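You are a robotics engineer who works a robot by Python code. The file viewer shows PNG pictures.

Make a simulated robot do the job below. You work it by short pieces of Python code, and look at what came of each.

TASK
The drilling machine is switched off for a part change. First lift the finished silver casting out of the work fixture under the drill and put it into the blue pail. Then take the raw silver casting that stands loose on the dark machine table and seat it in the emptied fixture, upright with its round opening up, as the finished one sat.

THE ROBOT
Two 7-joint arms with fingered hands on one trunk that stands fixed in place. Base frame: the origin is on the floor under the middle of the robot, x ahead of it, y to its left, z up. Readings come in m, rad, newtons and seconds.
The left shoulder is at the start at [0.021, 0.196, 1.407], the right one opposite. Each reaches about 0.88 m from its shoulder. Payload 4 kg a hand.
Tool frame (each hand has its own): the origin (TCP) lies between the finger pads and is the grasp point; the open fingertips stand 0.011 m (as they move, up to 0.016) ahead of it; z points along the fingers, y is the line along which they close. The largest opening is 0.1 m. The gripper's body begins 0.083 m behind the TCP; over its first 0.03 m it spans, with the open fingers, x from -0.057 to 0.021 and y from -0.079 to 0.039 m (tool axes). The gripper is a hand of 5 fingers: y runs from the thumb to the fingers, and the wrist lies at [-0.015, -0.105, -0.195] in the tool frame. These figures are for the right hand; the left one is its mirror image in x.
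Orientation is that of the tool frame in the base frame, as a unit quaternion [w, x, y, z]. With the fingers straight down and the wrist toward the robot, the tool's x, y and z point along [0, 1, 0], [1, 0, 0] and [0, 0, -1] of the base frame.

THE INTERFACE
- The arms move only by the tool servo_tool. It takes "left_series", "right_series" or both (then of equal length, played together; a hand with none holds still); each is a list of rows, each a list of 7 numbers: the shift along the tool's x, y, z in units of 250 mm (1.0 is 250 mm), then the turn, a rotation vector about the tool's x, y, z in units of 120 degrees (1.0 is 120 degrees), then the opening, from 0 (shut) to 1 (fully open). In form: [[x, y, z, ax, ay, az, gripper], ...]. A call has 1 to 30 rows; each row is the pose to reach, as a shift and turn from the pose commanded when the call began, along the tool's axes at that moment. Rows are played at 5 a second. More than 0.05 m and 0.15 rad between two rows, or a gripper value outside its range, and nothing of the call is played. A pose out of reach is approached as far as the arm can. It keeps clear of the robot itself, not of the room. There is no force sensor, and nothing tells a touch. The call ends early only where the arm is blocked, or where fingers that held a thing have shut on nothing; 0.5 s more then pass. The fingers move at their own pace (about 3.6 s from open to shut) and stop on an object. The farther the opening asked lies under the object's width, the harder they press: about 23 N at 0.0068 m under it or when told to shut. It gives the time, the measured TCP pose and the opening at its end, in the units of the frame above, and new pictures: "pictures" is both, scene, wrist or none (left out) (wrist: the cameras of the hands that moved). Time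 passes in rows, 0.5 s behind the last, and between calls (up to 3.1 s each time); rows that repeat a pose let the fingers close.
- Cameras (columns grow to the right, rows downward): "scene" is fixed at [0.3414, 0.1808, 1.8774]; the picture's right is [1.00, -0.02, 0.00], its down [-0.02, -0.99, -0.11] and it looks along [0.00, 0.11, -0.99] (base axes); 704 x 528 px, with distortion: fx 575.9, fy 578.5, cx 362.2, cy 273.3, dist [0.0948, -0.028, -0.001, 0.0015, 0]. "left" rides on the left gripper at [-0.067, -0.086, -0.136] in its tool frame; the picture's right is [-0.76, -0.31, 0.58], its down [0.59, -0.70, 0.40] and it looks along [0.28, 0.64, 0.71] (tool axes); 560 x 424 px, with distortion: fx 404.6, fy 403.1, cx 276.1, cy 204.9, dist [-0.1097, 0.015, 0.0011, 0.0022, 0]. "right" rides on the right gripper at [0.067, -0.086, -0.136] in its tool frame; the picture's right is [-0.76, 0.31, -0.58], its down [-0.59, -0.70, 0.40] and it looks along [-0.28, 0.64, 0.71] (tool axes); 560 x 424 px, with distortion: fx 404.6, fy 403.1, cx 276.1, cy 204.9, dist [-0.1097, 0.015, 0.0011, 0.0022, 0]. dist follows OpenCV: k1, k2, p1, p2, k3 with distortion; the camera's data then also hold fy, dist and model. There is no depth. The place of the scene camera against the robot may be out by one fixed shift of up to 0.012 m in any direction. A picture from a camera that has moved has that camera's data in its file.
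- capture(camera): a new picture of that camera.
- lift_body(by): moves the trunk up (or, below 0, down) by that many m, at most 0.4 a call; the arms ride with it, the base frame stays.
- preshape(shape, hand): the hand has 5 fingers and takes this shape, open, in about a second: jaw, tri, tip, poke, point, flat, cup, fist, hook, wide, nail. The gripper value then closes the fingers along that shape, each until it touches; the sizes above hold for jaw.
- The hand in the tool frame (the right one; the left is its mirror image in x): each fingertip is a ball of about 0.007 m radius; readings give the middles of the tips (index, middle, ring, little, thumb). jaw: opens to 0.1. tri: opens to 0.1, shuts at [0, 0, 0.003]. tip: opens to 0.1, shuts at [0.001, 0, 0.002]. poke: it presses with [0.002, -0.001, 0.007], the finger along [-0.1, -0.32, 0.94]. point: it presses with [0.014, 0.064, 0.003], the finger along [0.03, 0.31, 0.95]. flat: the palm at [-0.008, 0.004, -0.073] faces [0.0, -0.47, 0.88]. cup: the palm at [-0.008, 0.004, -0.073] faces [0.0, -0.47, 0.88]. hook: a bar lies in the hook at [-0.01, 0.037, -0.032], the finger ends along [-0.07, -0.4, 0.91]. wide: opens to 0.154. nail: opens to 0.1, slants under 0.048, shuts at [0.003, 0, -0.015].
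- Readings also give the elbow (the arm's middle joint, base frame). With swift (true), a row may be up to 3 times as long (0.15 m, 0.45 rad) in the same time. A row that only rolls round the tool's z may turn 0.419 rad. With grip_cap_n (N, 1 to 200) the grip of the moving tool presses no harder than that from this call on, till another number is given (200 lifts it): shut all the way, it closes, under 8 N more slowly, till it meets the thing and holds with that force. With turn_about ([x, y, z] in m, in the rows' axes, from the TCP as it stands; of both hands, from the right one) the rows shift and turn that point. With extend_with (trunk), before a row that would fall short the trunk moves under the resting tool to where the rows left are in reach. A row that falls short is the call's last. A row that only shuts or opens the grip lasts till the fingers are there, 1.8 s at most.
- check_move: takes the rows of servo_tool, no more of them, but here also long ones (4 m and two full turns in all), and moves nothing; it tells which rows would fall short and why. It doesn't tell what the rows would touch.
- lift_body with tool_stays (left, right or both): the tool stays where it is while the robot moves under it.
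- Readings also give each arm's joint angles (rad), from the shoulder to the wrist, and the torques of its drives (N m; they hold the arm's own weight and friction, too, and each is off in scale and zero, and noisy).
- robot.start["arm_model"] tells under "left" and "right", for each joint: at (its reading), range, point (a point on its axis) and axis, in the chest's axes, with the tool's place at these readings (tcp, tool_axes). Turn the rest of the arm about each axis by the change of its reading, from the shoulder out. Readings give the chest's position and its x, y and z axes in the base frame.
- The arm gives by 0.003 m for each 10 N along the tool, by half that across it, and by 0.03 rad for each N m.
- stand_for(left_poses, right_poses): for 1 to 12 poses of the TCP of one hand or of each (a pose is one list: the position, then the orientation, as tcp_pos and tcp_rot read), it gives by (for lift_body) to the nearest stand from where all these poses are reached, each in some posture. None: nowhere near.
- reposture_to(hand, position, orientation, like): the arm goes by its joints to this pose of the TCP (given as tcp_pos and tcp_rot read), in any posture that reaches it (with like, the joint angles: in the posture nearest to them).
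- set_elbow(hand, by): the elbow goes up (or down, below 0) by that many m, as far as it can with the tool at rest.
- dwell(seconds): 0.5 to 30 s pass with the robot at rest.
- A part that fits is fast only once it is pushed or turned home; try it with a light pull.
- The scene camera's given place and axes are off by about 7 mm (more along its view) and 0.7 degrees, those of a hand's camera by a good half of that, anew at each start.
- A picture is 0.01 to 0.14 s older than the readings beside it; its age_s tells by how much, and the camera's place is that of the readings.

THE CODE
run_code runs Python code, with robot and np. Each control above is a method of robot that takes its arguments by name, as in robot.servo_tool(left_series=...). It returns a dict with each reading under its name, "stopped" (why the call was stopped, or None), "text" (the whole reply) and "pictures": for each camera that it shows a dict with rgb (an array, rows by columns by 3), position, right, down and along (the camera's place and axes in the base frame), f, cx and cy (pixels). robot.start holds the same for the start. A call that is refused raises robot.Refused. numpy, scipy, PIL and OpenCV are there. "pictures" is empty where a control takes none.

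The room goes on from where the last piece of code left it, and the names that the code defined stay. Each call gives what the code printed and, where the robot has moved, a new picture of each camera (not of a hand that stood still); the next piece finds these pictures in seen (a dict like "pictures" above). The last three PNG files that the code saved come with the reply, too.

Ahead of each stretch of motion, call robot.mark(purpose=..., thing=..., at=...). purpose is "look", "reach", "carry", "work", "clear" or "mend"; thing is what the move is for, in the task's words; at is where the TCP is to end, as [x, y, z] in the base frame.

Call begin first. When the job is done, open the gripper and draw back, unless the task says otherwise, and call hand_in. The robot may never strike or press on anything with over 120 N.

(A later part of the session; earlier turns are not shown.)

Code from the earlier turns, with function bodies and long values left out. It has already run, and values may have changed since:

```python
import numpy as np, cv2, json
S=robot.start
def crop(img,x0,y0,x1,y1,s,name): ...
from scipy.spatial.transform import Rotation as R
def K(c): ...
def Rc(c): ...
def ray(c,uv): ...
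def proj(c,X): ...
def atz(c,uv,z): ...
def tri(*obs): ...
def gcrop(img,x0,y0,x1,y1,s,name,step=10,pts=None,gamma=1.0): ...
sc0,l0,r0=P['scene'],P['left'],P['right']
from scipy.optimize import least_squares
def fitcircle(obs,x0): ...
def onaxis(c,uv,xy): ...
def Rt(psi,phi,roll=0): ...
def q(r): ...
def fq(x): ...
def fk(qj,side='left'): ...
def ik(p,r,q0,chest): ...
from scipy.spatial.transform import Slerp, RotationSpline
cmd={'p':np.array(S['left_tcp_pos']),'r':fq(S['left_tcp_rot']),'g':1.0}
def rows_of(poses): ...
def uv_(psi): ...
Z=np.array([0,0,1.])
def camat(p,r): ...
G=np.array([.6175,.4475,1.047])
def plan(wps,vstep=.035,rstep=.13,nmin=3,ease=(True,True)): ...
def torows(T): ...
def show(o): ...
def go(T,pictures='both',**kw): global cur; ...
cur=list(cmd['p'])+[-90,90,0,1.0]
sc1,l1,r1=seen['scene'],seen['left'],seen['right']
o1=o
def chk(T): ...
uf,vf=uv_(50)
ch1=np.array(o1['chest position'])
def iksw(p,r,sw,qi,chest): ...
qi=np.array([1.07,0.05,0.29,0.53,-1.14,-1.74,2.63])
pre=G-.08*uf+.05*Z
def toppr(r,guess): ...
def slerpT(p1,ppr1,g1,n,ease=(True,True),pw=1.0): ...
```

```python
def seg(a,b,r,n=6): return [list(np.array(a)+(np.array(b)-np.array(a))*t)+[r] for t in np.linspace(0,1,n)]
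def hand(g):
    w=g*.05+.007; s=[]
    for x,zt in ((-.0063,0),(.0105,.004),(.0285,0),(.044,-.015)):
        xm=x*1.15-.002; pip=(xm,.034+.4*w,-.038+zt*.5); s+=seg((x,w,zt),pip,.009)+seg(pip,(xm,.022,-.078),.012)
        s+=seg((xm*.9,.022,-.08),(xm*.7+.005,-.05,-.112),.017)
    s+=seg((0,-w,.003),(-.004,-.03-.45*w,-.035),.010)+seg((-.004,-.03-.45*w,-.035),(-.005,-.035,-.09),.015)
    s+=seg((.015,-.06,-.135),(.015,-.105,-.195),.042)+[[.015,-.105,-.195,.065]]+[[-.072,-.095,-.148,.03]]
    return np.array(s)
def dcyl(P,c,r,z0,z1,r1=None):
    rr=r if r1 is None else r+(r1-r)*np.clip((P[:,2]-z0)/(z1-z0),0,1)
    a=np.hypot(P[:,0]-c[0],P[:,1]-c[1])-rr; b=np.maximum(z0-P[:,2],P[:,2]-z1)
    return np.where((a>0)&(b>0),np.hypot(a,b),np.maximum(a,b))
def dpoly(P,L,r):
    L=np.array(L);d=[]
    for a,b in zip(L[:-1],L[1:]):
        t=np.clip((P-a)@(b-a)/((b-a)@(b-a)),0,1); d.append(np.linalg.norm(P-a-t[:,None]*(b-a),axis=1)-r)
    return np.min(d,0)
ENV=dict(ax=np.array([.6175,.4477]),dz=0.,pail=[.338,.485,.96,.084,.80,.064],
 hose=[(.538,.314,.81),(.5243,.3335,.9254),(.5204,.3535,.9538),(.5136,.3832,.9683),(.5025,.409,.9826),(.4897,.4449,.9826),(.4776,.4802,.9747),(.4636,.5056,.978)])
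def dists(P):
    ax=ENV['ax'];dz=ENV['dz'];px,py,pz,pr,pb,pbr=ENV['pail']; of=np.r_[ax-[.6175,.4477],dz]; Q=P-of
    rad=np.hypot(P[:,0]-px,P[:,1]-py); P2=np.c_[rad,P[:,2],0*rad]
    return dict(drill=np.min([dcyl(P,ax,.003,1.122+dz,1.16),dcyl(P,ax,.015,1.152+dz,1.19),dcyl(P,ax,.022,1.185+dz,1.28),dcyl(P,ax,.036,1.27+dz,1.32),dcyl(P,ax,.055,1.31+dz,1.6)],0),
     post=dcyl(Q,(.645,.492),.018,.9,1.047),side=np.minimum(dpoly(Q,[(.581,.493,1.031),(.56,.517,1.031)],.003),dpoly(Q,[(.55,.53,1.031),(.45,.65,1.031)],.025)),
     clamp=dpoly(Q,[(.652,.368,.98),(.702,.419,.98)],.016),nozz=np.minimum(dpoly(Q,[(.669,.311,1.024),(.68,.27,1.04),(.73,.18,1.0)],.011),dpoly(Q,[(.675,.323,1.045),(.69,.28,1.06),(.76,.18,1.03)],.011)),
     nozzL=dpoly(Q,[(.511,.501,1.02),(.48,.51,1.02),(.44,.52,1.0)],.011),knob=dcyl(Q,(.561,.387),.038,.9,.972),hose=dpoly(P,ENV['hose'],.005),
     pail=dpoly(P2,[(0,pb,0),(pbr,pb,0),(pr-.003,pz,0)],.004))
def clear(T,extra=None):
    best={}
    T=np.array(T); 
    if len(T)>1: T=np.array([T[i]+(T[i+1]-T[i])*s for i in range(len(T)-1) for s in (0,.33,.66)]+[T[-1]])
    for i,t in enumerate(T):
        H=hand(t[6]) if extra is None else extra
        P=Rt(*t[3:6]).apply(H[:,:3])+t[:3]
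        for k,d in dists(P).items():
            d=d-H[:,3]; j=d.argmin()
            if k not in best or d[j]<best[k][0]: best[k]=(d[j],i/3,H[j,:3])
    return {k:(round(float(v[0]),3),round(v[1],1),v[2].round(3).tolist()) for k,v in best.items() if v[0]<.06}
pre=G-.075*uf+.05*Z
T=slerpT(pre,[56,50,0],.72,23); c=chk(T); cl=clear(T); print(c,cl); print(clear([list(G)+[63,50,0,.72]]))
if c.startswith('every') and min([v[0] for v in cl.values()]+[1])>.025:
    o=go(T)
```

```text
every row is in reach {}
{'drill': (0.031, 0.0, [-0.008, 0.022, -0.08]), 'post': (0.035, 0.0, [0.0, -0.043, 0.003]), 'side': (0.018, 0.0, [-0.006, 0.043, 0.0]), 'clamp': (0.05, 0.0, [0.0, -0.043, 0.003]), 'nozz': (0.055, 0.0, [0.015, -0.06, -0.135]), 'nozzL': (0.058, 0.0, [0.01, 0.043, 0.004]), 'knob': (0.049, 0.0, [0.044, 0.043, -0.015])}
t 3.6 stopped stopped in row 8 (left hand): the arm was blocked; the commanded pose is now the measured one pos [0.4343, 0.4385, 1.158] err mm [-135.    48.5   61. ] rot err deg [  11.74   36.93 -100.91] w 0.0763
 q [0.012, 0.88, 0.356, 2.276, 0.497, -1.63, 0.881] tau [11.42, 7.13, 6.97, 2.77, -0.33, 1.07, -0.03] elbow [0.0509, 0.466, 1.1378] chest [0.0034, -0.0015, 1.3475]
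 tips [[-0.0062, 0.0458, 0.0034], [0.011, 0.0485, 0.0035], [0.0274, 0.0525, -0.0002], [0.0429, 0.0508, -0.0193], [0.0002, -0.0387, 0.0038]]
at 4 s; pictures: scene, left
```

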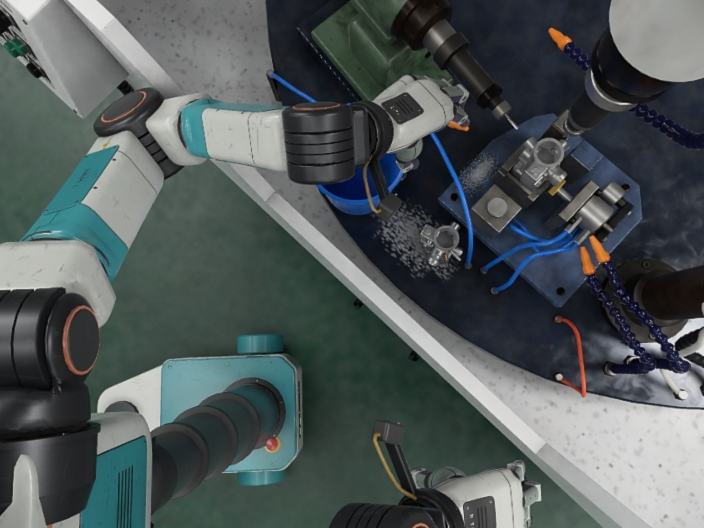

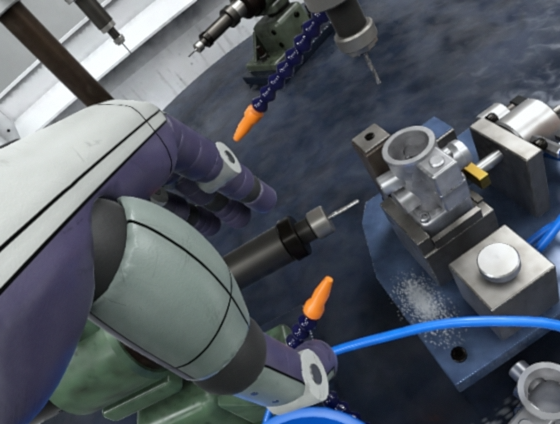

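```python
print(o['text']); o2=o
sc2,l2=seen['scene'],seen['left']
print(T[4:9])
rm=fq(o['left_tcp_rot']); print(toppr(rm,T[6][3:6]))
def sync(o):
    global cur
    cmd['p']=np.array(o['left_tcp_pos']); cmd['r']=fq(o['left_tcp_rot']); cur=list(cmd['p'])+list(toppr(cmd['r'],cur[3:6]))+[cmd['g']]
cur=list(T[6]); cmd['g']=.72; sync(o); print(cur)
for oo in (S,o1,o2):
    a,b,pts=fk(oo['left_joint angles']); C=np.array(oo['chest axes']).T; print(C@a+oo['chest position'],oo['left_tcp_pos'],'wrist',C@pts[5]+oo['chest position'])
gcrop(sc2['rgb'],0,0,500,300,2.6,'a.png',step=50,gamma=.8)
gcrop(l2['rgb'],330,90,560,320,5,'b.png',step=10,gamma=.9)
print(l2['position'],o['pictures']['left']['position'])
```

```text
t: 3.6
left_tcp_pos: [0.4343, 0.4385, 1.158]
left_tcp_rot: [0.108, 0.439, 0.89, 0.061]
left_width: 0.0763
left_shape: jaw
left_fingertips: [[-0.0062, 0.0458, 0.0034], [0.011, 0.0485, 0.0035], [0.0274, 0.0525, -0.0002], [0.0429, 0.0508, -0.0193], [0.0002, -0.0387, 0.0038]]
left_joint angles: [0.012, 0.88, 0.356, 2.276, 0.497, -1.63, 0.881]
left_joint torques: [11.42, 7.13, 6.97, 2.77, -0.33, 1.07, -0.03]
left_elbow: [0.0509, 0.466, 1.1378]
right_tcp_pos: [0.4502, 0.033, 1.2014]
right_tcp_rot: [0.0, 0.707, 0.707, 0.001]
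right_width: 0.0999
right_shape: jaw
right_fingertips: [[0.0059, 0.0554, -0.0002], [-0.011, 0.0573, 0.0038], [-0.0278, 0.0567, -0.0006], [-0.043, 0.053, -0.0215], [0.0002, -0.0584, 0.0026]]
right_joint angles: [1.705, 0.394, -1.543, 2.073, -2.079, 1.644, -1.489]
right_joint torques: [17.88, 0.09, 5.79, -3.0, -1.07, 0.2, 0.21]
right_elbow: [0.3493, -0.3002, 1.3885]
left joints allow a turn about the tool's z of: [4.014, -0.524]
trunk travel left (down, up): [-0.544, 0.202]
chest position: [0.0034, -0.0015, 1.3475]
chest axes: [[0.9999, 0.0001, -0.0118], [-0.0001, 1.0, 0.0007], [0.0118, -0.0007, 0.9999]]
stopped in row 8 (left hand): the arm was blocked; the commanded pose is now the measured one
[[  0.4194   0.4447   1.1627 -63.4183  84.9079  -8.622    0.9456]
 [  0.4282   0.4415   1.1588 -57.0831  83.1101 -10.3357   0.9324]
 [  0.4369   0.4383   1.155  -50.776   81.1356 -11.8459   0.9193]
 [  0.4457   0.4351   1.1512 -44.4842  79.0088 -13.1356   0.9061]
 [  0.4544   0.432    1.1473 -38.1912  76.7557 -14.1886   0.8929]]
[-53.3388  82.0301 -11.8497]
[np.float64(0.4343), np.float64(0.4385), np.float64(1.158), np.float64(-53.33884545014335), np.float64(82.03006549141085), np.float64(-11.849727802250074), 0.72]
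[0.3834 0.4581 1.2444] [0.3844, 0.4567, 1.2445] wrist [0.2782 0.473  1.4395]
[0.382  0.4568 1.1795] [0.3833, 0.4579, 1.1785] wrist [0.277  0.4715 1.3746]
[0.4333 0.4381 1.158 ] [0.4343, 0.4385, 1.158] wrist [0.2959 0.3833 1.3237]
[0.3744 0.3316 1.2808] [0.3744 0.3317 1.2808]
at 4 s; pictures: a.png, b.png
```

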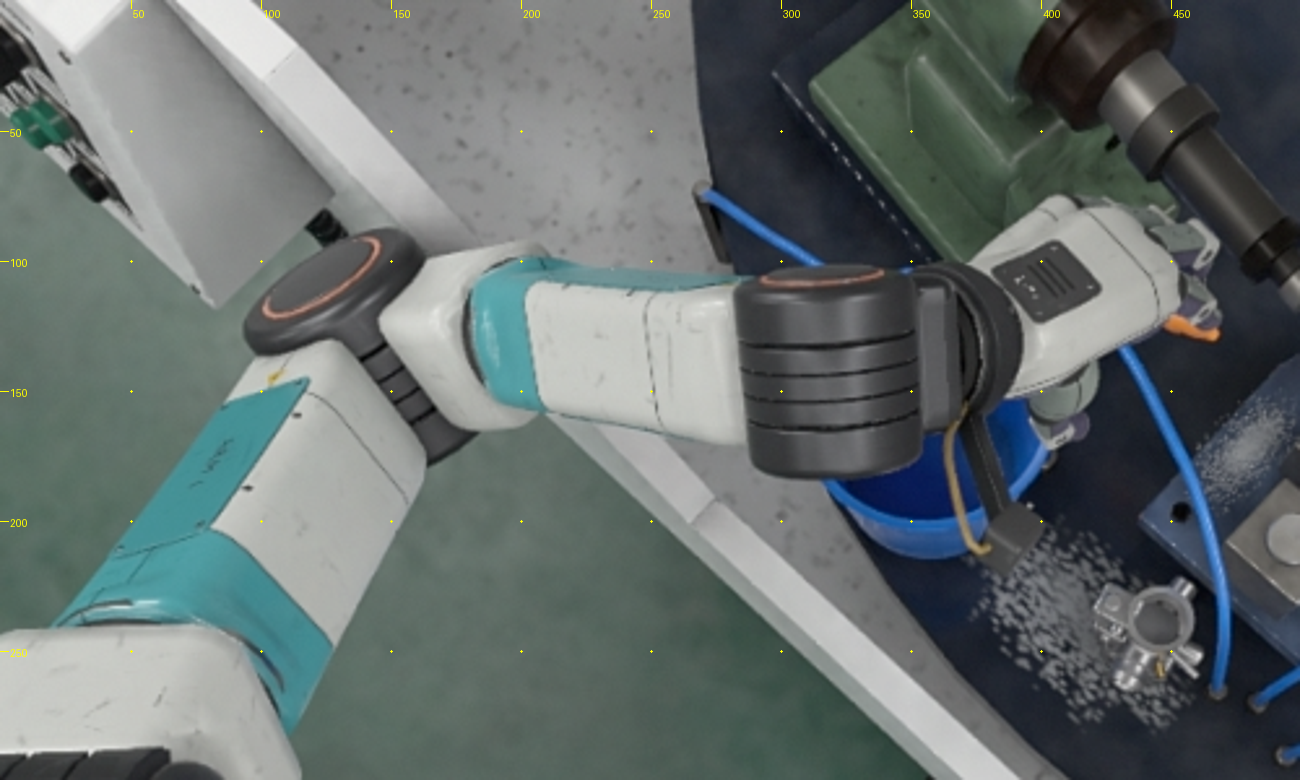

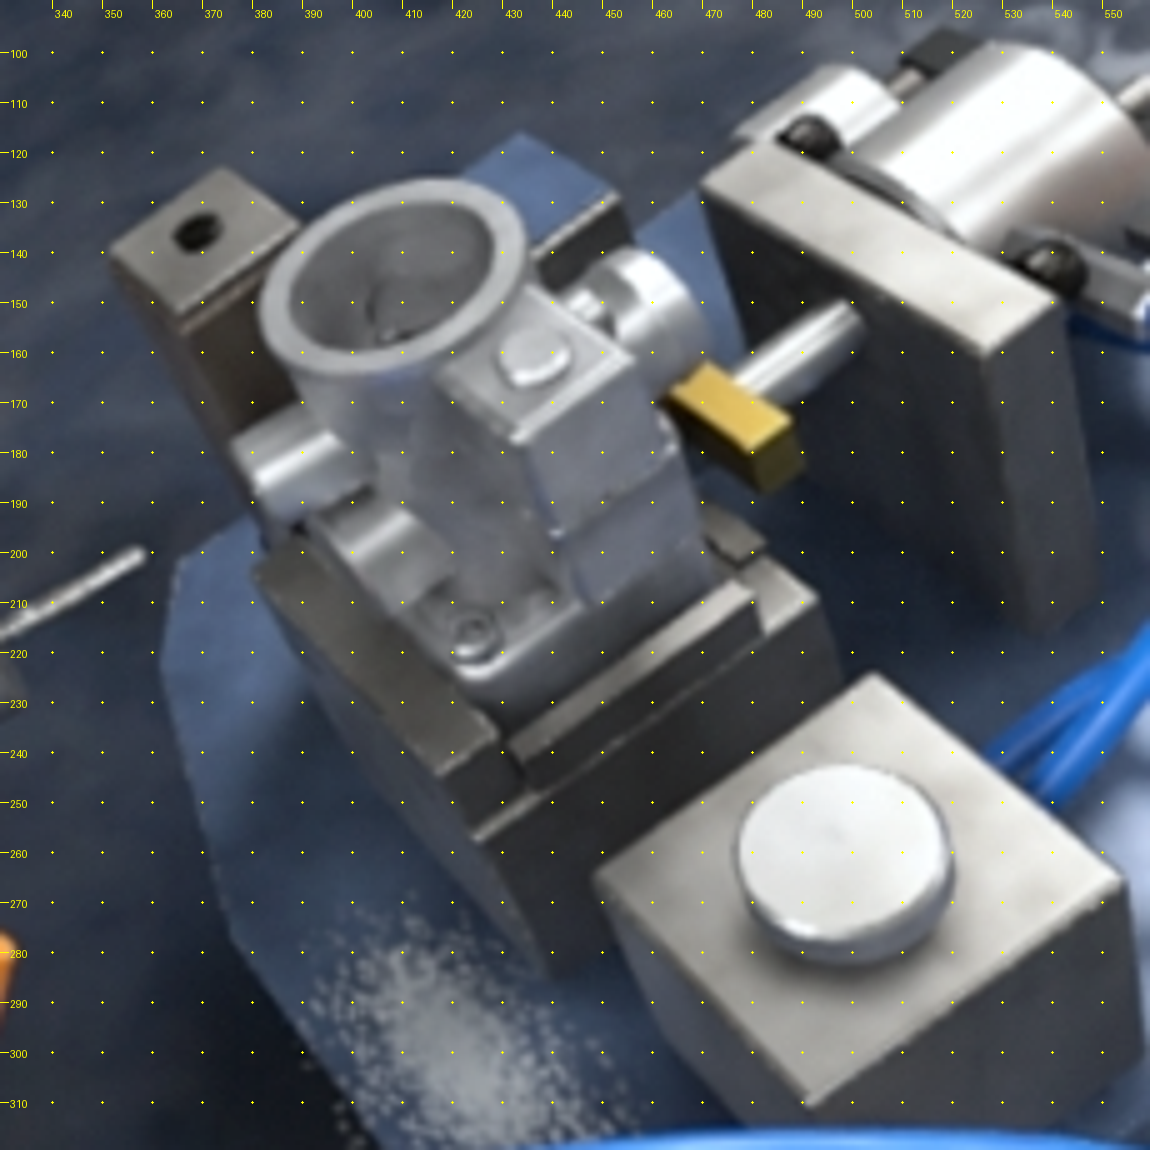

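```python
print('rim',tri((l0,(316.6,150.4)),(l1,(283.5,117.8)),(l2,(408.2,144.8))),'tip',tri((l0,(284,118)),(l1,(242.5,78)),(l2,(379.5,83))))
T=slerpT(pre,[56,50,0],.72,22); c=chk(T); cl=clear(T); print(c,cl)
if c.startswith('every') and min([v[0] for v in cl.values()]+[1])>.025:
    o=go(T)
```

```text
rim (array([0.6138, 0.4481, 1.0593]), [0.0008, 0.0012, 0.0006]) tip (array([0.6132, 0.4475, 1.1244]), [0.0011, 0.0009, 0.0007])
every row is in reach {}
t 6.2 stopped stopped in row 5 (left hand): the arm was blocked; the commanded pose is now the measured one pos [0.4468, 0.4361, 1.1512] err mm [-122.5   46.1   54.2] rot err deg [ 10.67  33.54 -91.7 ] w 0.0727
 q [0.112, 0.744, 0.271, 2.279, 0.269, -1.714, 0.937] tau [11.66, 6.41, 5.74, 3.9, -0.47, 1.01, 0.06] elbow [0.0758, 0.4357, 1.1024] chest [0.0032, 0.0003, 1.3475]
 tips [[-0.0062, 0.043, 0.0023], [0.0107, 0.0432, 0.0037], [0.0275, 0.0449, 0.0009], [0.0422, 0.0436, -0.0154], [0.0006, -0.0439, 0.003]]
at 6 s; pictures: scene, left
```

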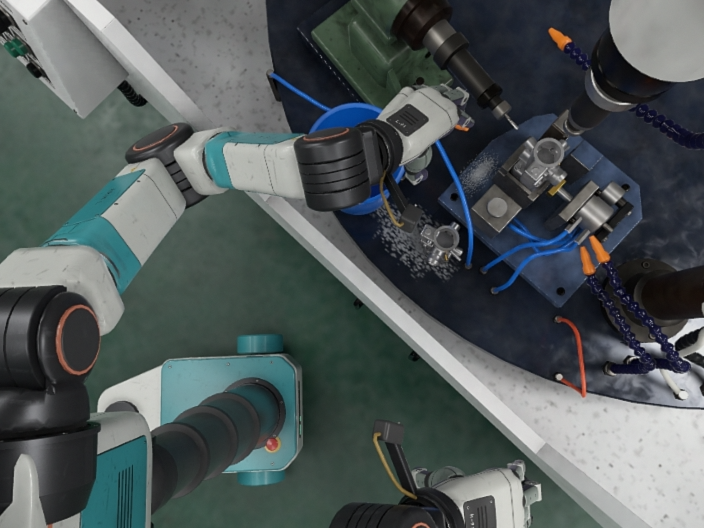

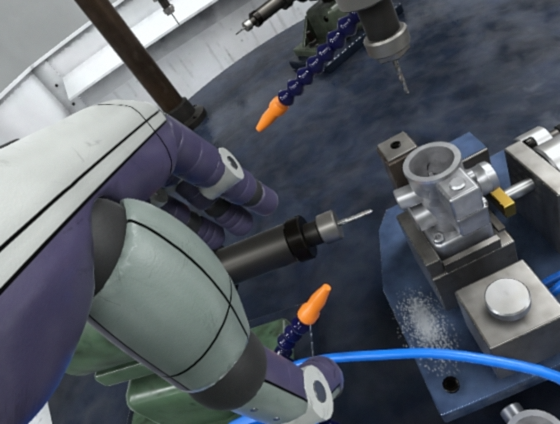

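```python
print(o['text']); o3=o; sc3,l3=seen['scene'],seen['left']
cur=list(T[2]); sync(o); print(cur); print(T[:6])
print('wall corner r0-r1',tri((r0,(175,263)),(r1,(199,244))),tri((r0,(170,244)),(r1,(194,227))))
A=atz(sc0,(545,447),.82);B=atz(sc0,(272,195),.82); n=np.cross(B-A,Z); n/=np.linalg.norm(n); print(A,B,n)
for oo in (S,o1,o2,o3):
    a,b,pts=fk(oo['left_joint angles']); C=np.array(oo['chest axes']).T; pts=pts@C.T+oo['chest position']
    e,w=pts[4],pts[5]; t=((A-e)@n)/((w-e)@n)
    print('cross',e+t*(w-e),'elbow',pts[3],round((pts[3]-A)@n,3),'wrist',w,round((w-A)@n,3))
gcrop(sc3['rgb'],0,0,704,528,2,'a.png',step=100,gamma=.6)
rr=robot.capture(camera='right')['pictures']['right']
gcrop(rr['rgb'],0,0,560,424,2.2,'b.png',step=100,gamma=.8)
gcrop(l3['rgb'],0,0,560,424,2.4,'c.png',step=20,gamma=.8)
```

```text
t: 6.2
left_tcp_pos: [0.4468, 0.4361, 1.1512]
left_tcp_rot: [0.133, 0.363, 0.919, 0.074]
left_width: 0.0727
left_shape: jaw
left_fingertips: [[-0.0062, 0.043, 0.0023], [0.0107, 0.0432, 0.0037], [0.0275, 0.0449, 0.0009], [0.0422, 0.0436, -0.0154], [0.0006, -0.0439, 0.003]]
left_joint angles: [0.112, 0.744, 0.271, 2.279, 0.269, -1.714, 0.937]
left_joint torques: [11.66, 6.41, 5.74, 3.9, -0.47, 1.01, 0.06]
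left_elbow: [0.0758, 0.4357, 1.1024]
right_tcp_pos: [0.45, 0.0318, 1.1999]
right_tcp_rot: [0.0, 0.707, 0.707, 0.001]
right_width: 0.0999
right_shape: jaw
right_fingertips: [[0.0059, 0.0554, -0.0002], [-0.011, 0.0573, 0.0038], [-0.0278, 0.0567, -0.0006], [-0.043, 0.053, -0.0215], [0.0002, -0.0584, 0.0026]]
right_joint angles: [1.705, 0.394, -1.543, 2.073, -2.079, 1.644, -1.489]
right_joint torques: [17.89, -0.27, 5.25, -2.42, -1.2, 0.23, 0.21]
right_elbow: [0.3487, -0.2999, 1.3884]
left joints allow a turn about the tool's z of: [4.363, -0.349]
trunk travel left (down, up): [-0.544, 0.202]
chest position: [0.0032, 0.0003, 1.3475]
chest axes: [[0.9999, 0.0001, -0.0117], [-0.0001, 1.0, 0.0], [0.0117, 0.0, 0.9999]]
stopped in row 5 (left hand): the arm was blocked; the commanded pose is now the measured one
[np.float64(0.4468), np.float64(0.4361), np.float64(1.1512), np.float64(-44.434228394672346), np.float64(78.99898602372892), np.float64(-13.712108669754429), np.float64(0.72)]
[[  0.4366   0.4377   1.157  -51.6615  81.4843 -12.2339   0.72  ]
 [  0.4418   0.4358   1.1546 -47.8916  80.2172 -13.0402   0.72  ]
 [  0.4485   0.4334   1.1516 -43.0781  78.5268 -13.9489   0.72  ]
 [  0.4552   0.431    1.1486 -38.2609  76.7674 -14.7146   0.72  ]
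 [  0.4618   0.4286   1.1456 -33.4303  74.9513 -15.3307   0.72  ]
 [  0.4685   0.4262   1.1426 -28.5757  73.0912 -15.7904   0.72  ]]
wall corner r0-r1 (array([0.5749, 0.0199, 0.988 ]), [0.0008, 0.0008]) (array([0.6023, 0.0309, 0.9664]), [0.0011, 0.0011])
[ 0.6584 -0.0107  0.82  ] [0.1785 0.4527 0.82  ] [ 0.6946  0.7194 -0.    ]
cross [0.1159 0.5132 1.3135] elbow [0.0211 0.5062 1.2549] -0.071 wrist [0.2782 0.473  1.4395] 0.084
cross [0.1258 0.5037 1.245 ] elbow [0.0277 0.4948 1.1781] -0.075 wrist [0.277  0.4715 1.3746] 0.082
cross [0.2082 0.4241 1.2477] elbow [0.0514 0.4659 1.1374] -0.079 wrist [0.2959 0.3833 1.3237] 0.032
cross [0.2429 0.3906 1.2438] elbow [0.0766 0.4347 1.1048] -0.084 wrist [0.308  0.3621 1.3109] 0.025
at 6 s; pictures: a.png, b.png, c.png
```

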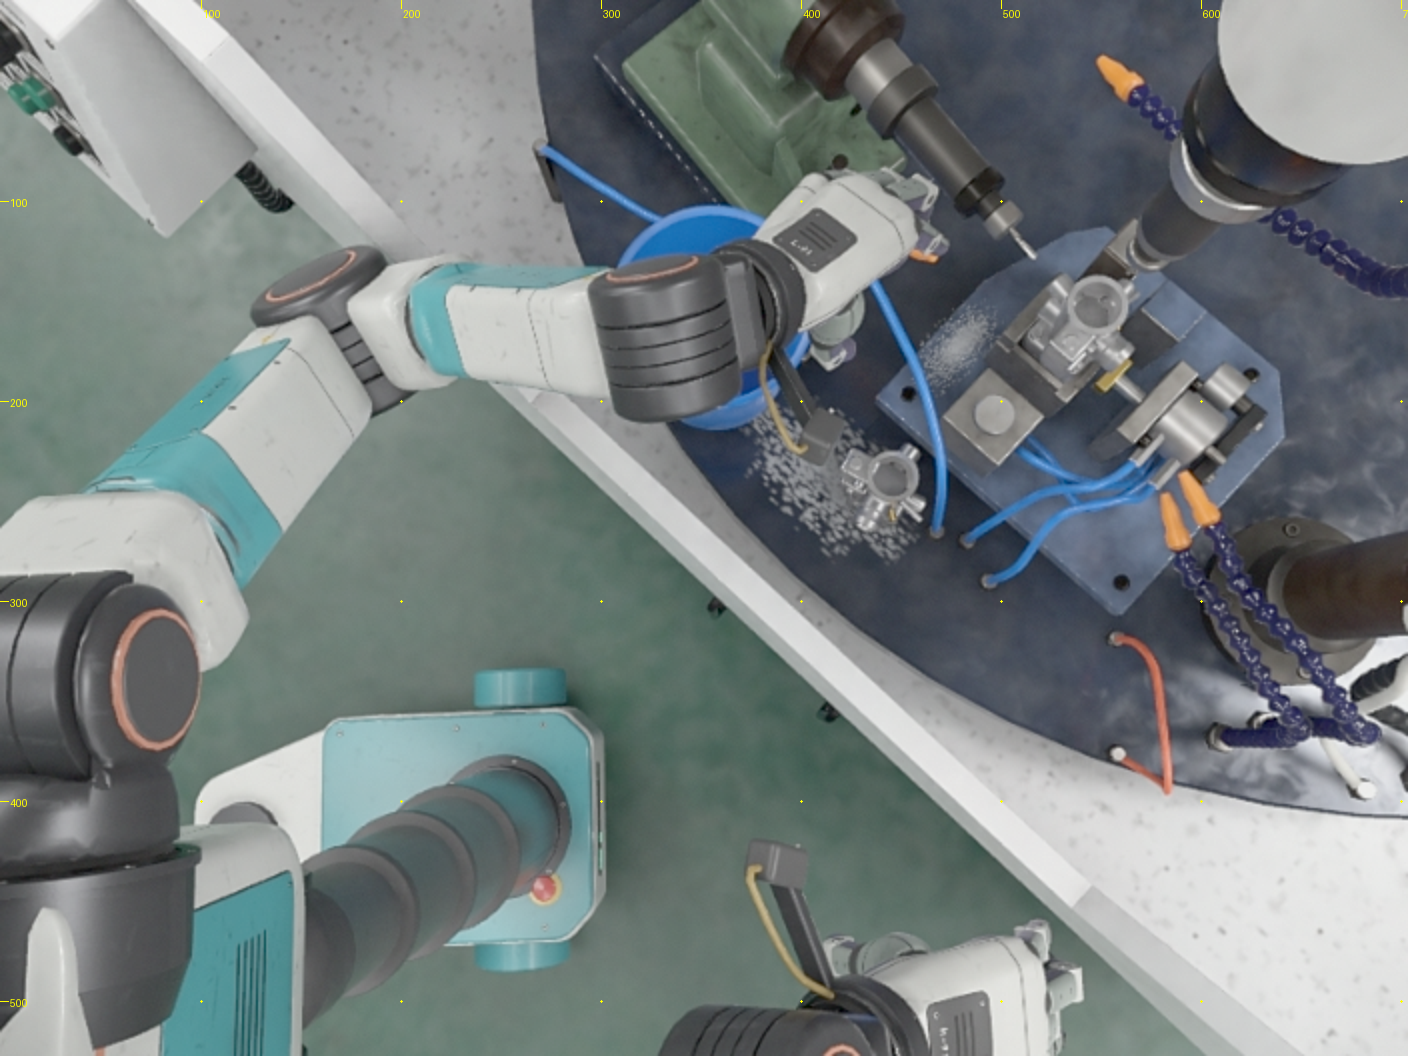

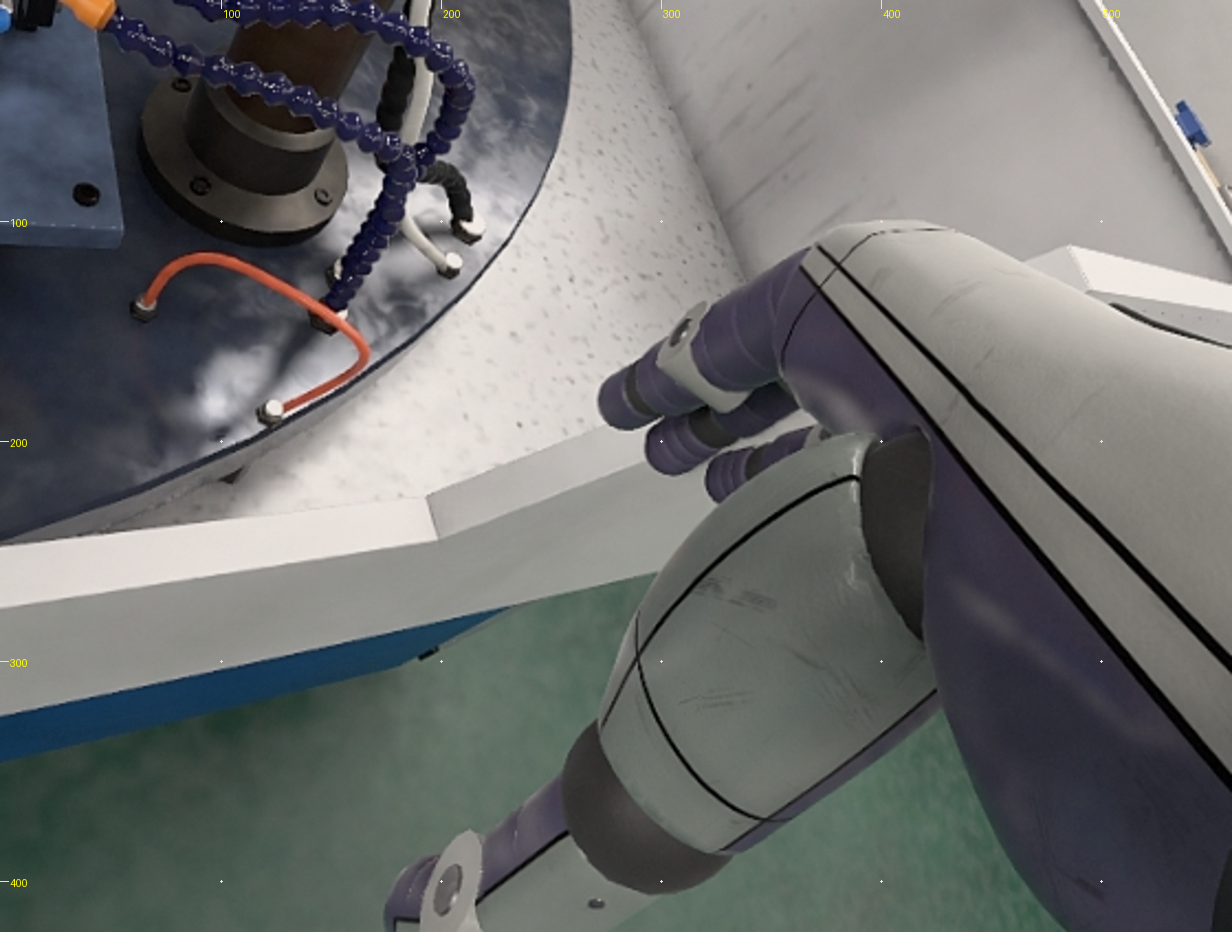

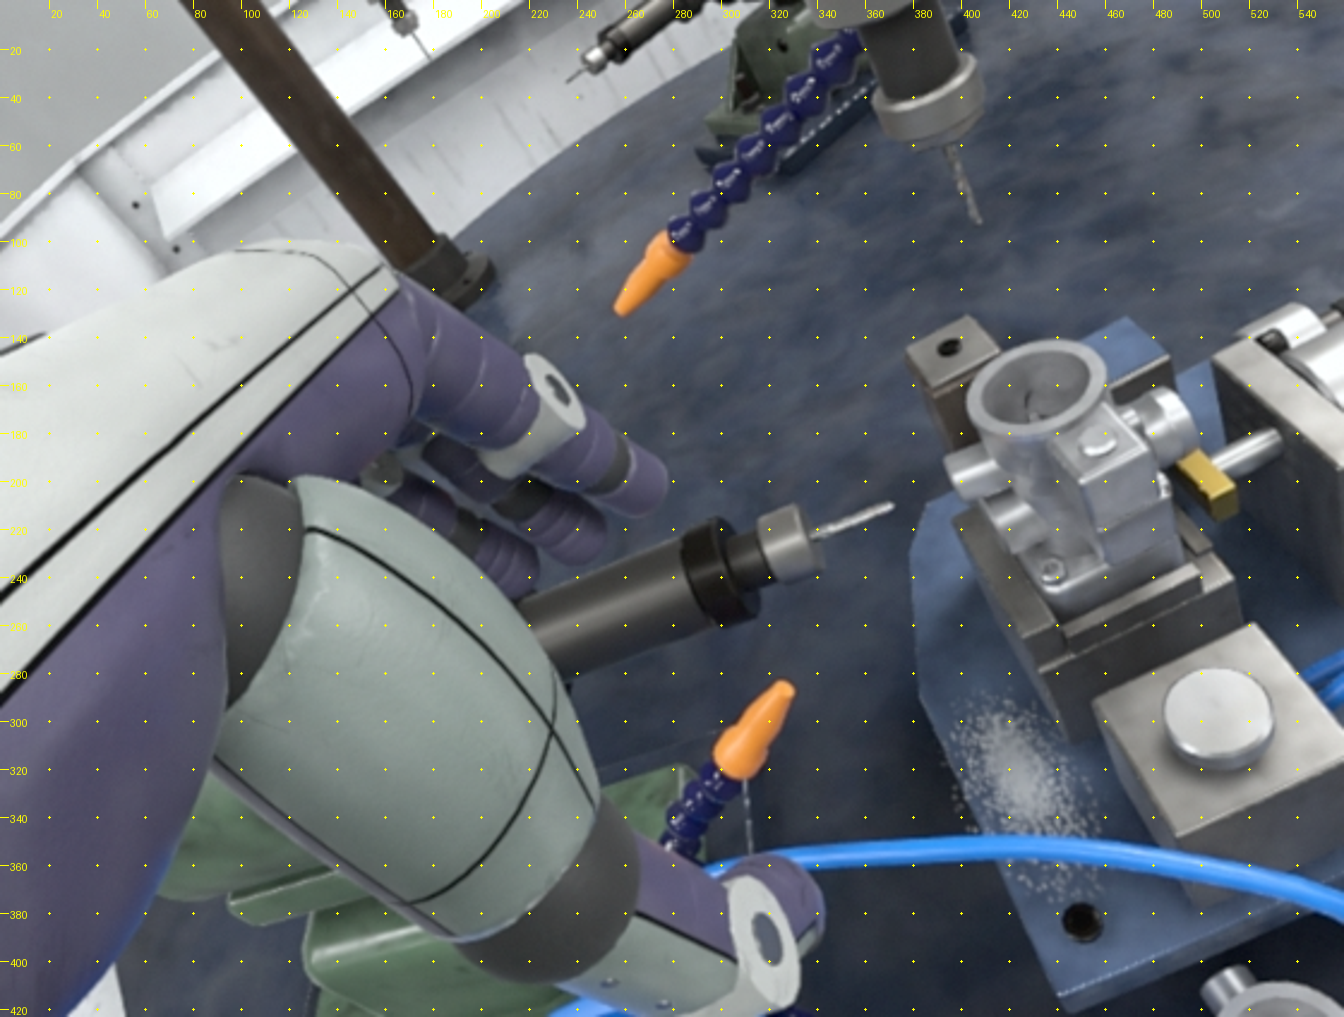

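```python
gcrop(r0['rgb'],140,220,220,290,10,'a.png')
gcrop(rr['rgb'],160,200,240,270,10,'b.png')
gcrop(sc3['rgb'],510,420,580,480,10,'c.png')
print('outer',tri((sc0,(537,453)),(r0,(175,263))),tri((sc0,(537,453)),(rr,(199,245))))
print('inner',tri((sc0,(545.5,442.5)),(r0,(170,244))),tri((sc0,(545.5,442.5)),(rr,(193.5,224.5))))
for z in (.9,.93,.96,.99):
    A=atz(sc0,(537,453),z);B=atz(sc0,(266,200.5),z); n=np.cross(B-A,Z); n/=np.linalg.norm(n)
    o_,d_=ray(sc0,(103,28)); top=o_+d_*((A-o_)@n)/(d_@n)
    A2=atz(sc0,(545.5,442.5),z);B2=atz(sc0,(275,191),z); n2=np.cross(B2-A2,Z); n2/=np.linalg.norm(n2)
    o_,d_=ray(sc0,(114,17.5)); top2=o_+d_*((A2-o_)@n2)/(d_@n2)
    print(z,A,B,n,top,top2,(A2-A)@n)
```

```text
outer (array([ 0.6228, -0.003 ,  0.8929]), [0.0037, 0.0037]) (array([0.6176, 0.0002, 0.9123]), [0.0032, 0.0032])
inner (array([0.629 , 0.0195, 0.9197]), [0.0052, 0.0052]) (array([0.6267, 0.0206, 0.9293]), [0.0047, 0.0047])
0.9 [ 0.6209 -0.0054  0.9   ] [0.1804 0.4227 0.9   ] [ 0.6969  0.7171 -0.    ] [0.0335 0.5655 1.1933] [0.0305 0.6003 1.1562] 0.021908162572725834
0.93 [0.6123 0.0003 0.93  ] [0.1854 0.4153 0.93  ] [ 0.6969  0.7171 -0.    ] [0.0429 0.5537 1.2143] [0.0401 0.5874 1.1783] 0.02123572050480913
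0.96 [0.6038 0.006  0.96  ] [0.1903 0.4078 0.96  ] [ 0.6969  0.7171 -0.    ] [0.0524 0.5419 1.2353] [0.0496 0.5745 1.2005] 0.020563278436892405
0.99 [0.5952 0.0118 0.99  ] [0.1953 0.4004 0.99  ] [ 0.6969  0.7171 -0.    ] [0.0618 0.5301 1.2563] [0.0592 0.5617 1.2226] 0.019890836368975724
at 6 s; pictures: a.png, b.png, c.png
```

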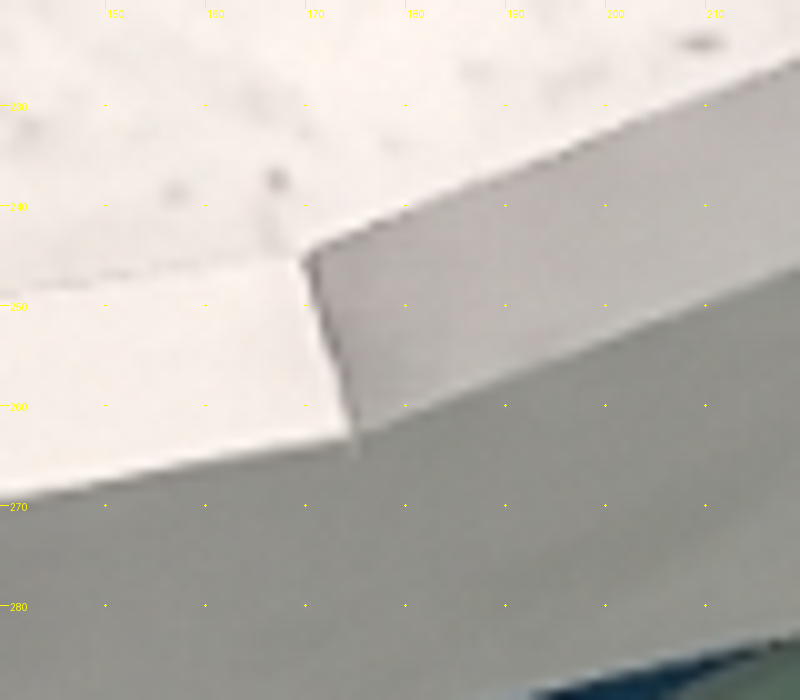

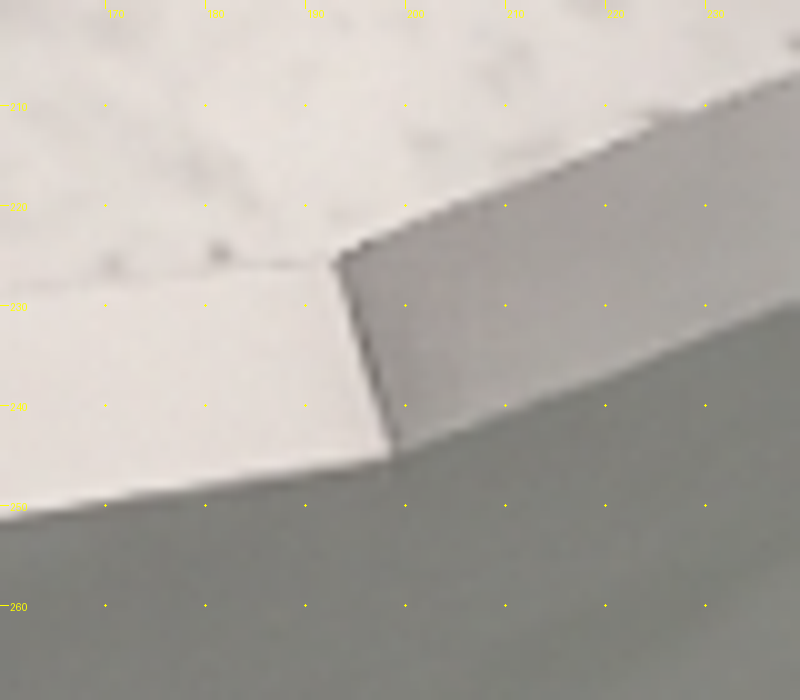

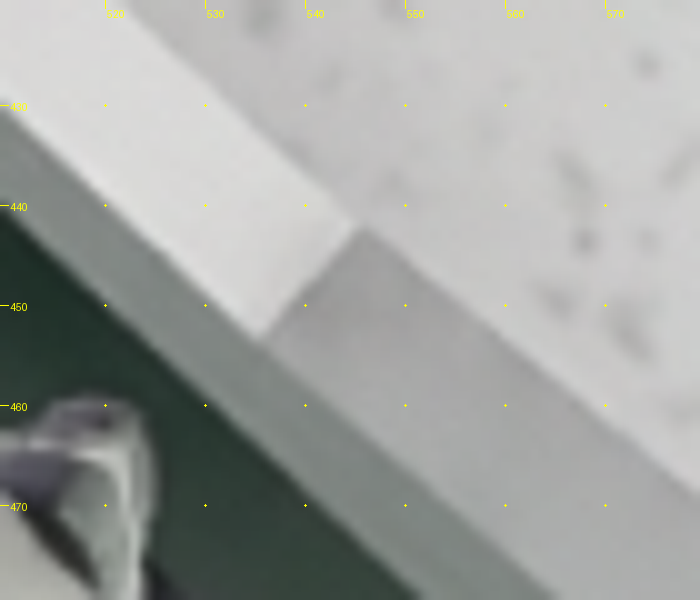

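```python
def blob(c,uv,rad):
    g=c['rgb'].astype(float).mean(2); x,y=uv
    for _ in range(4):
        yy,xx=np.mgrid[0:g.shape[0],0:g.shape[1]]; d=np.hypot(xx-x,yy-y); m=d<rad; bg=np.median(g[(d>=rad)&(d<rad+1.5)]); lo_=np.percentile(g[m],10)
        w=np.clip((bg-g)/(bg-lo_)*2.5-.75,0,1)*m; x,y=(w*xx).sum()/w.sum(),(w*yy).sum()/w.sum()
    return (round(x,2),round(y,2))
V=dict(sc=sc0,l0=l0,l1=l1,l2=l2,l3=l3,r0=r0,rr=rr)
OB={
'rim':dict(sc=(548.5,151.8),l0=(316.6,150.4),l1=(283.5,117.6),l2=(408.2,144.4),l3=(431.5,160.6)),
'posthole':dict(l0=blob(l0,(280,163.8),5),l1=blob(l1,(246.6,135.6),6),l2=blob(l2,(369,136.2),7),l3=blob(l3,(395,144),7)),
'tip':dict(l0=(284,118),l1=(242.5,78),l2=(379.5,83),l3=(407,92)),
'holeN':dict(sc=blob(sc0,(453.8,196.2),5),l0=blob(l0,(430.5,259.5),9),l1=blob(l1,(413,241.3),10),l2=blob(l2,(458.7,353.7),11),l3=blob(l3,(450.3,383.3),12)),
'holeR':dict(sc=blob(sc0,(560.3,291),6),l0=blob(l0,(468,92),7),l1=blob(l1,(456,59),7),r0=blob(r0,(31,119.3),8),rr=blob(rr,(38.7,88),9)),
'red':dict(sc=(558,319),l0=(497.5,102),l1=(489,75),r0=(56.5,163),rr=(64.5,139)),
'red2':dict(sc=(558.5,376.3),r0=(110,204.5),rr=(124,186)),
'white':dict(sc=(682.3,394.5),r0=(189,138),rr=(205.5,119)),
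'wallO':dict(sc=(535.6,453.2),r0=(175,263.2),rr=(199,245)),
'wallI':dict(sc=(545.6,442),r0=(169.6,244.8),rr=(192.8,225.3)),
'kb1':dict(sc=(494.2,184.2),l0=(387.3,208.8),l1=(363.6,183.2),l2=(448.4,265),l3=(455.5,291.5)),
'kb2':dict(sc=(521.5,208),l0=(398.5,164.7),l1=(376.8,135.6),l2=(504.3,224),l3=(522,259)),
'kb3':dict(sc=(471.2,208),l2=(491.7,311),l3=(490,347.5)),
'cl1':dict(sc=(591.5,181),l0=(333.7,122.4),l1=(308.6,93.2),l2=(469.7,126.4),l3=(505.5,147)),
'cl2':dict(sc=(558.5,214.3),l0=(384.7,121),l1=(361.8,87.8),l2=(526.5,160.5)),
'fx1':dict(sc=(532.7,200.8),l0=(384.7,161.2),l1=(362.3,133.2),l2=(493.2,209.3),l3=(512.5,238)),
'fx2':dict(sc=(497.8,170),l0=(369.2,217),l1=(344.3,192.3),l2=(424.8,258),l3=(433,279.5)),
'boss':dict(sc=(535,170.5),l0=(343,147),l1=(310.6,112),l2=(436.4,160),l3=(457,183)),
'sdtip':dict(sc=(516.8,128.7),l0=(306.7,205.7),l1=(273.3,179.7),l2=(357.8,200.2),l3=(371.5,210)),
'rawrim':dict(sc=(446.2,237.6),l0=(492.3,238.0)),
'rawboss':dict(sc=(427.2,231.3),l0=(498.6,266)),
}
r_r0=fq(S['right_tcp_rot'])
def corr(c,d):
    M=Rc(c); M2=M@R.from_rotvec(d[3:6]).as_matrix(); c2=dict(c); c2.update(position=np.array(c['position'])+M@d[:3],right=M2[:,0],down=M2[:,1],along=M2[:,2]); return c2
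def BA(OB,V):
    names=list(OB); X0=np.array([tri(*[(V[k],uv) for k,uv in OB[n].items()])[0] for n in names]); vs=list(V)
    def cams(x):
        return {k:corr(V[k],x[{'s':0,'l':6,'r':12}[k[0]]:][:6]+(0 if k[0]=='s' else x[18+6*i:24+6*i])) for i,k in enumerate(vs)}
    m=18+6*len(vs)
    sig=np.r_[.008,.008,.011,[.008]*3,[.003]*3,[.005]*3,[.003]*3,[.005]*3,np.tile([.0005]*3+[.0015]*3,len(vs))]
    def f(x):
        C=cams(x);X=x[m:].reshape(-1,3);r=[x[:m]/sig]
        for k in vs:
            id=[i for i,n in enumerate(names) if k in OB[n]]
            if id: r.append(((proj(C[k],X[id])-np.array([OB[names[i]][k] for i in id]))/.4).ravel())
        return np.concatenate(r)
    s=least_squares(f,np.r_[np.zeros(m),X0.ravel()],loss='soft_l1',x_scale=np.r_[sig,[.003]*X0.size])
    sd=np.sqrt(np.diag(np.linalg.inv(s.jac.T@s.jac))); C=cams(s.x); X=dict(zip(names,s.x[m:].reshape(-1,3)))
    print('scene',s.x[:6],'left',s.x[6:12],sd[6:12],'right',s.x[12:18])
    for i,n in enumerate(names): print(n,X[n],sd[m+3*i:m+3*i+3].round(4),{k:round(float(np.linalg.norm(proj(C[k],X[n])[0]-uv)),1) for k,uv in OB[n].items()})
    return s.x,C,X
bx,C,X=BA(OB,V)
zw=(X['wallO'][2]+X['wallI'][2])/2
A=atz(C['sc'],(535.6,453.2),zw);B=atz(C['sc'],(265.5,201),zw); n=np.cross(B-A,Z); n/=np.linalg.norm(n)
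def onplane(c,uv,A,n):
    o_,d_=ray(c,uv); return o_+d_*((A-o_)@n)/(d_@n)
print(A,B,n,'Ltop',onplane(C['sc'],(102.5,28.5),A,n),onplane(C['sc'],(114.5,17.5),X['wallI'],n),'Rtop',onplane(C['rr'],(493,132),A,n),onplane(C['rr'],(486,111),X['wallI'],n))
```

```text
scene [ 0.0049 -0.0018 -0.0063  0.0074 -0.0149  0.0155] left [ 0.0012  0.0007  0.0008 -0.0023 -0.0035 -0.0006] [0.0018 0.0021 0.0023 0.0035 0.0038 0.004 ] right [ 0.002   0.001   0.0003 -0.0004  0.0035 -0.0012]
rim [0.6129 0.4494 1.0586] [0.0021 0.0016 0.0037] {'sc': 0.4, 'l0': 0.2, 'l1': 0.2, 'l2': 0.4, 'l3': 0.1}
posthole [0.6479 0.4996 1.0437] [0.0025 0.0018 0.0038] {'l0': 0.1, 'l1': 0.2, 'l2': 0.1, 'l3': 0.2}
tip [0.6121 0.4488 1.1237] [0.0021 0.0016 0.0033] {'l0': 0.3, 'l1': 0.1, 'l2': 0.6, 'l3': 0.4}
holeN [0.4953 0.426  0.9169] [0.0017 0.0015 0.0048] {'sc': 0.2, 'l0': 0.1, 'l1': 0.1, 'l2': 0.5, 'l3': 0.4}
holeR [0.6618 0.259  0.9166] [0.003  0.002  0.0048] {'sc': 0.3, 'l0': 0.2, 'l1': 0.1, 'r0': 0.2, 'rr': 0.1}
red [0.6808 0.2161 0.8303] [0.0036 0.0023 0.006 ] {'sc': 0.4, 'l0': 0.4, 'l1': 0.4, 'r0': 0.4, 'rr': 0.6}
red2 [0.6722 0.1158 0.8362] [0.0042 0.0029 0.0072] {'sc': 0.0, 'r0': 0.5, 'rr': 0.5}
white [0.8767 0.0805 0.8356] [0.0064 0.0035 0.0073] {'sc': 0.0, 'r0': 0.3, 'rr': 0.3}
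wallO [0.5883 0.0107 0.9635] [0.0035 0.0034 0.0062] {'sc': 0.2, 'r0': 0.4, 'rr': 0.2}
wallI [0.6051 0.0272 0.9624] [0.0035 0.0032 0.0059] {'sc': 0.3, 'r0': 0.1, 'rr': 0.1}
kb1 [0.551  0.4292 0.9742] [0.0019 0.0015 0.0044] {'sc': 0.4, 'l0': 0.1, 'l1': 0.3, 'l2': 0.5, 'l3': 0.2}
kb2 [0.5925 0.389  0.9734] [0.0022 0.0015 0.0044] {'sc': 0.4, 'l0': 0.2, 'l1': 0.2, 'l2': 0.3, 'l3': 0.5}
kb3 [0.5134 0.3922 0.9733] [0.002  0.0015 0.0054] {'sc': 0.1, 'l2': 0.3, 'l3': 0.4}
cl1 [0.6943 0.4215 0.9972] [0.0029 0.0018 0.0042] {'sc': 0.8, 'l0': 0.1, 'l1': 0.3, 'l2': 0.6, 'l3': 0.9}
cl2 [0.6407 0.3703 0.9976] [0.0025 0.0016 0.0042] {'sc': 0.2, 'l0': 0.4, 'l1': 0.3, 'l2': 0.3}
fx1 [0.6112 0.4    0.9709] [0.0023 0.0016 0.0044] {'sc': 0.1, 'l0': 0.2, 'l1': 0.2, 'l2': 0.6, 'l3': 2.0}
fx2 [0.5596 0.4523 0.9699] [0.002  0.0016 0.0045] {'sc': 0.4, 'l0': 0.5, 'l1': 0.5, 'l2': 0.2, 'l3': 0.3}
boss [0.5917 0.4233 1.059 ] [0.002  0.0015 0.0037] {'sc': 0.1, 'l0': 0.1, 'l1': 0.6, 'l2': 0.1, 'l3': 1.1}
sdtip [0.5765 0.4952 1.0351] [0.0019 0.0017 0.0038] {'sc': 0.5, 'l0': 0.5, 'l1': 0.1, 'l2': 0.0, 'l3': 0.3}
rawrim [0.4789 0.3561 0.9125] [0.0021 0.0015 0.0058] {'sc': 0.5, 'l0': 0.3}
rawboss [0.4481 0.3692 0.913 ] [0.0018 0.0015 0.0056] {'sc': 0.3, 'l0': 0.2}
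[0.5886 0.0109 0.963 ] [0.1812 0.4194 0.963 ] [ 0.7081  0.7062 -0.    ] Ltop [0.058  0.5429 1.2638] [0.0511 0.5827 1.2184] Rtop [ 0.7317 -0.1327  1.2153] [ 0.7505 -0.1185  1.2179]
at 6 s; pictures: none, as the robot has not moved
```

```python
WN=np.array([.7071,.7071,0]);WT=np.array([-.7071,.7071,0]); W0=B@WN; sL=B@WT; sR=A@WT; print(W0,sL,sR)
prof=np.array([(sR-2,1.218,0),(sR-.2,1.218,0),(sR,.963,0),(sL,.963,0),(sL+.2,1.218,0),(sL+2,1.218,0)])
def dwall(P):
    s=P@WT; a=np.abs(P@WN-(W0+.012))-.012; b=dpoly(np.c_[s,P[:,2],0*s],prof,0)*np.sign(P[:,2]-np.interp(s,prof[:,0],prof[:,1]))
    return np.where((a>0)&(b>0),np.hypot(a,b),np.maximum(a,b))
def fk2(qj,side='left'):
    Am=S['arm_model'][side]; Rm=np.eye(3);t=np.zeros(3);pts=[];ax=[]
    for i in range(7):
        p=np.array(Am['point'][i]);a=np.array(Am['axis'][i]);a=a/np.linalg.norm(a)
        pts.append(Rm@p+t);ax.append(Rm@a)
        Ri=R.from_rotvec(a*(qj[i]-Am['at'][i])).as_matrix(); t=Rm@(p-Ri@p)+t;Rm=Rm@Ri
    return np.array(pts),np.array(ax)
def ring(c,a,r,n=12):
    e=np.cross(a,[.3,.5,.81]);e/=np.linalg.norm(e);f=np.cross(a,e); t=np.linspace(0,2*np.pi,n,endpoint=False)
    return c+r*(np.outer(np.cos(t),e)+np.outer(np.sin(t),f))
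def armpts(qj,chest,CA=None):
    CA=np.array(o3['chest axes']).T if CA is None else CA
    p,a=fk2(qj); p=p@CA.T+chest; a=a@CA.T; out={}
    fd=(p[5]-p[4])/np.linalg.norm(p[5]-p[4]); ud=(p[2]-p[1])/np.linalg.norm(p[2]-p[1])
    out['upper']=np.vstack([ring(p[1]+ud*t,ud,.058) for t in np.linspace(.05,.29,7)])
    out['elbow']=np.vstack([ring(p[3]+a[3]*t,a[3],.048) for t in (-.058,-.02,.02,.058)])
    out['fore']=np.vstack([ring(p[5]-fd*t,fd,.042+.03*t) for t in np.linspace(.04,.28,17)])
    out['wrist']=np.vstack([ring(p[5]+a[5]*t,a[5],.037) for t in (-.042,0,.042)]+[ring(p[5]-a[6]*t,a[6],.037) for t in (.04,.06,.08)])
    return out
def armclear(qj,chest):
    return {k:round(float(dwall(P).min()),3) for k,P in armpts(qj,chest).items()}
for oo in (S,o1,o2,o3): print(armclear(oo['left_joint angles'],oo['chest position']))
q3=np.array(o3['left_joint angles']); ch3=np.array(o3['chest position'])
H=hand(.72)
gcrop(sc3['rgb'],0,40,500,340,2.6,'a.png',step=100,pts=proj(C['sc'],np.vstack(list(armpts(q3,ch3).values())+[cmd['r'].apply(H[:,:3])+cmd['p']])))
def swv(qj):
    pts=fk(qj)[2]; s,e,w=pts[1],pts[3],pts[5]; n=(w-s)/np.linalg.norm(w-s); dn=-Z+n*n[2]; dn/=np.linalg.norm(dn); lf=np.cross(n,dn)
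    return np.degrees(np.arctan2((e-s)@lf,(e-s)@dn))
print([round(swv(oo['left_joint angles']),1) for oo in (S,o1,o2,o3)])
CA3=np.array(o3['chest axes']).T
def iks(p,r,sw,qi,chest):
    x,e,_=iksw(CA3.T@(np.array(p)-chest),R.from_matrix(CA3.T)*r,sw,qi,np.zeros(3)); return x,e
for sw in (60,50,40,30,20,10,0):
    x,e=iks(cmd['p'],cmd['r'],sw,q3,ch3); print(sw,x.round(2),armclear(x,ch3))
```

```text
0.4246500058779552 0.16844391454254826 -0.408476701469835
{'upper': 0.116, 'elbow': 0.021, 'fore': 0.046, 'wrist': 0.289}
{'upper': 0.09, 'elbow': 0.007, 'fore': 0.005, 'wrist': 0.248}
{'upper': 0.092, 'elbow': 0.003, 'fore': 0.024, 'wrist': 0.264}
{'upper': 0.094, 'elbow': 0.008, 'fore': 0.035, 'wrist': 0.269}
[np.float64(50.8), np.float64(46.6), np.float64(46.0), np.float64(38.4)]
60 [-0.    1.06  0.17  2.27  0.43 -1.59  1.27] {'upper': 0.091, 'elbow': -0.003, 'fore': 0.035, 'wrist': 0.27}
50 [ 0.05  0.91  0.21  2.27  0.36 -1.65  1.12] {'upper': 0.089, 'elbow': -0.0, 'fore': 0.034, 'wrist': 0.27}
40 [ 0.11  0.77  0.26  2.27  0.28 -1.7   0.96] {'upper': 0.093, 'elbow': 0.007, 'fore': 0.035, 'wrist': 0.27}
30 [ 0.16  0.62  0.31  2.27  0.19 -1.74  0.8 ] {'upper': 0.103, 'elbow': 0.019, 'fore': 0.041, 'wrist': 0.27}
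20 [ 0.22  0.48  0.36  2.27  0.1  -1.77  0.64] {'upper': 0.12, 'elbow': 0.034, 'fore': 0.055, 'wrist': 0.266}
10 [ 0.28  0.33  0.42  2.27  0.01 -1.78  0.47] {'upper': 0.137, 'elbow': 0.057, 'fore': 0.079, 'wrist': 0.264}
0 [ 0.35  0.2   0.49  2.27 -0.09 -1.77  0.31] {'upper': 0.162, 'elbow': 0.081, 'fore': 0.081, 'wrist': 0.263}
at 6 s; pictures: a.png
```

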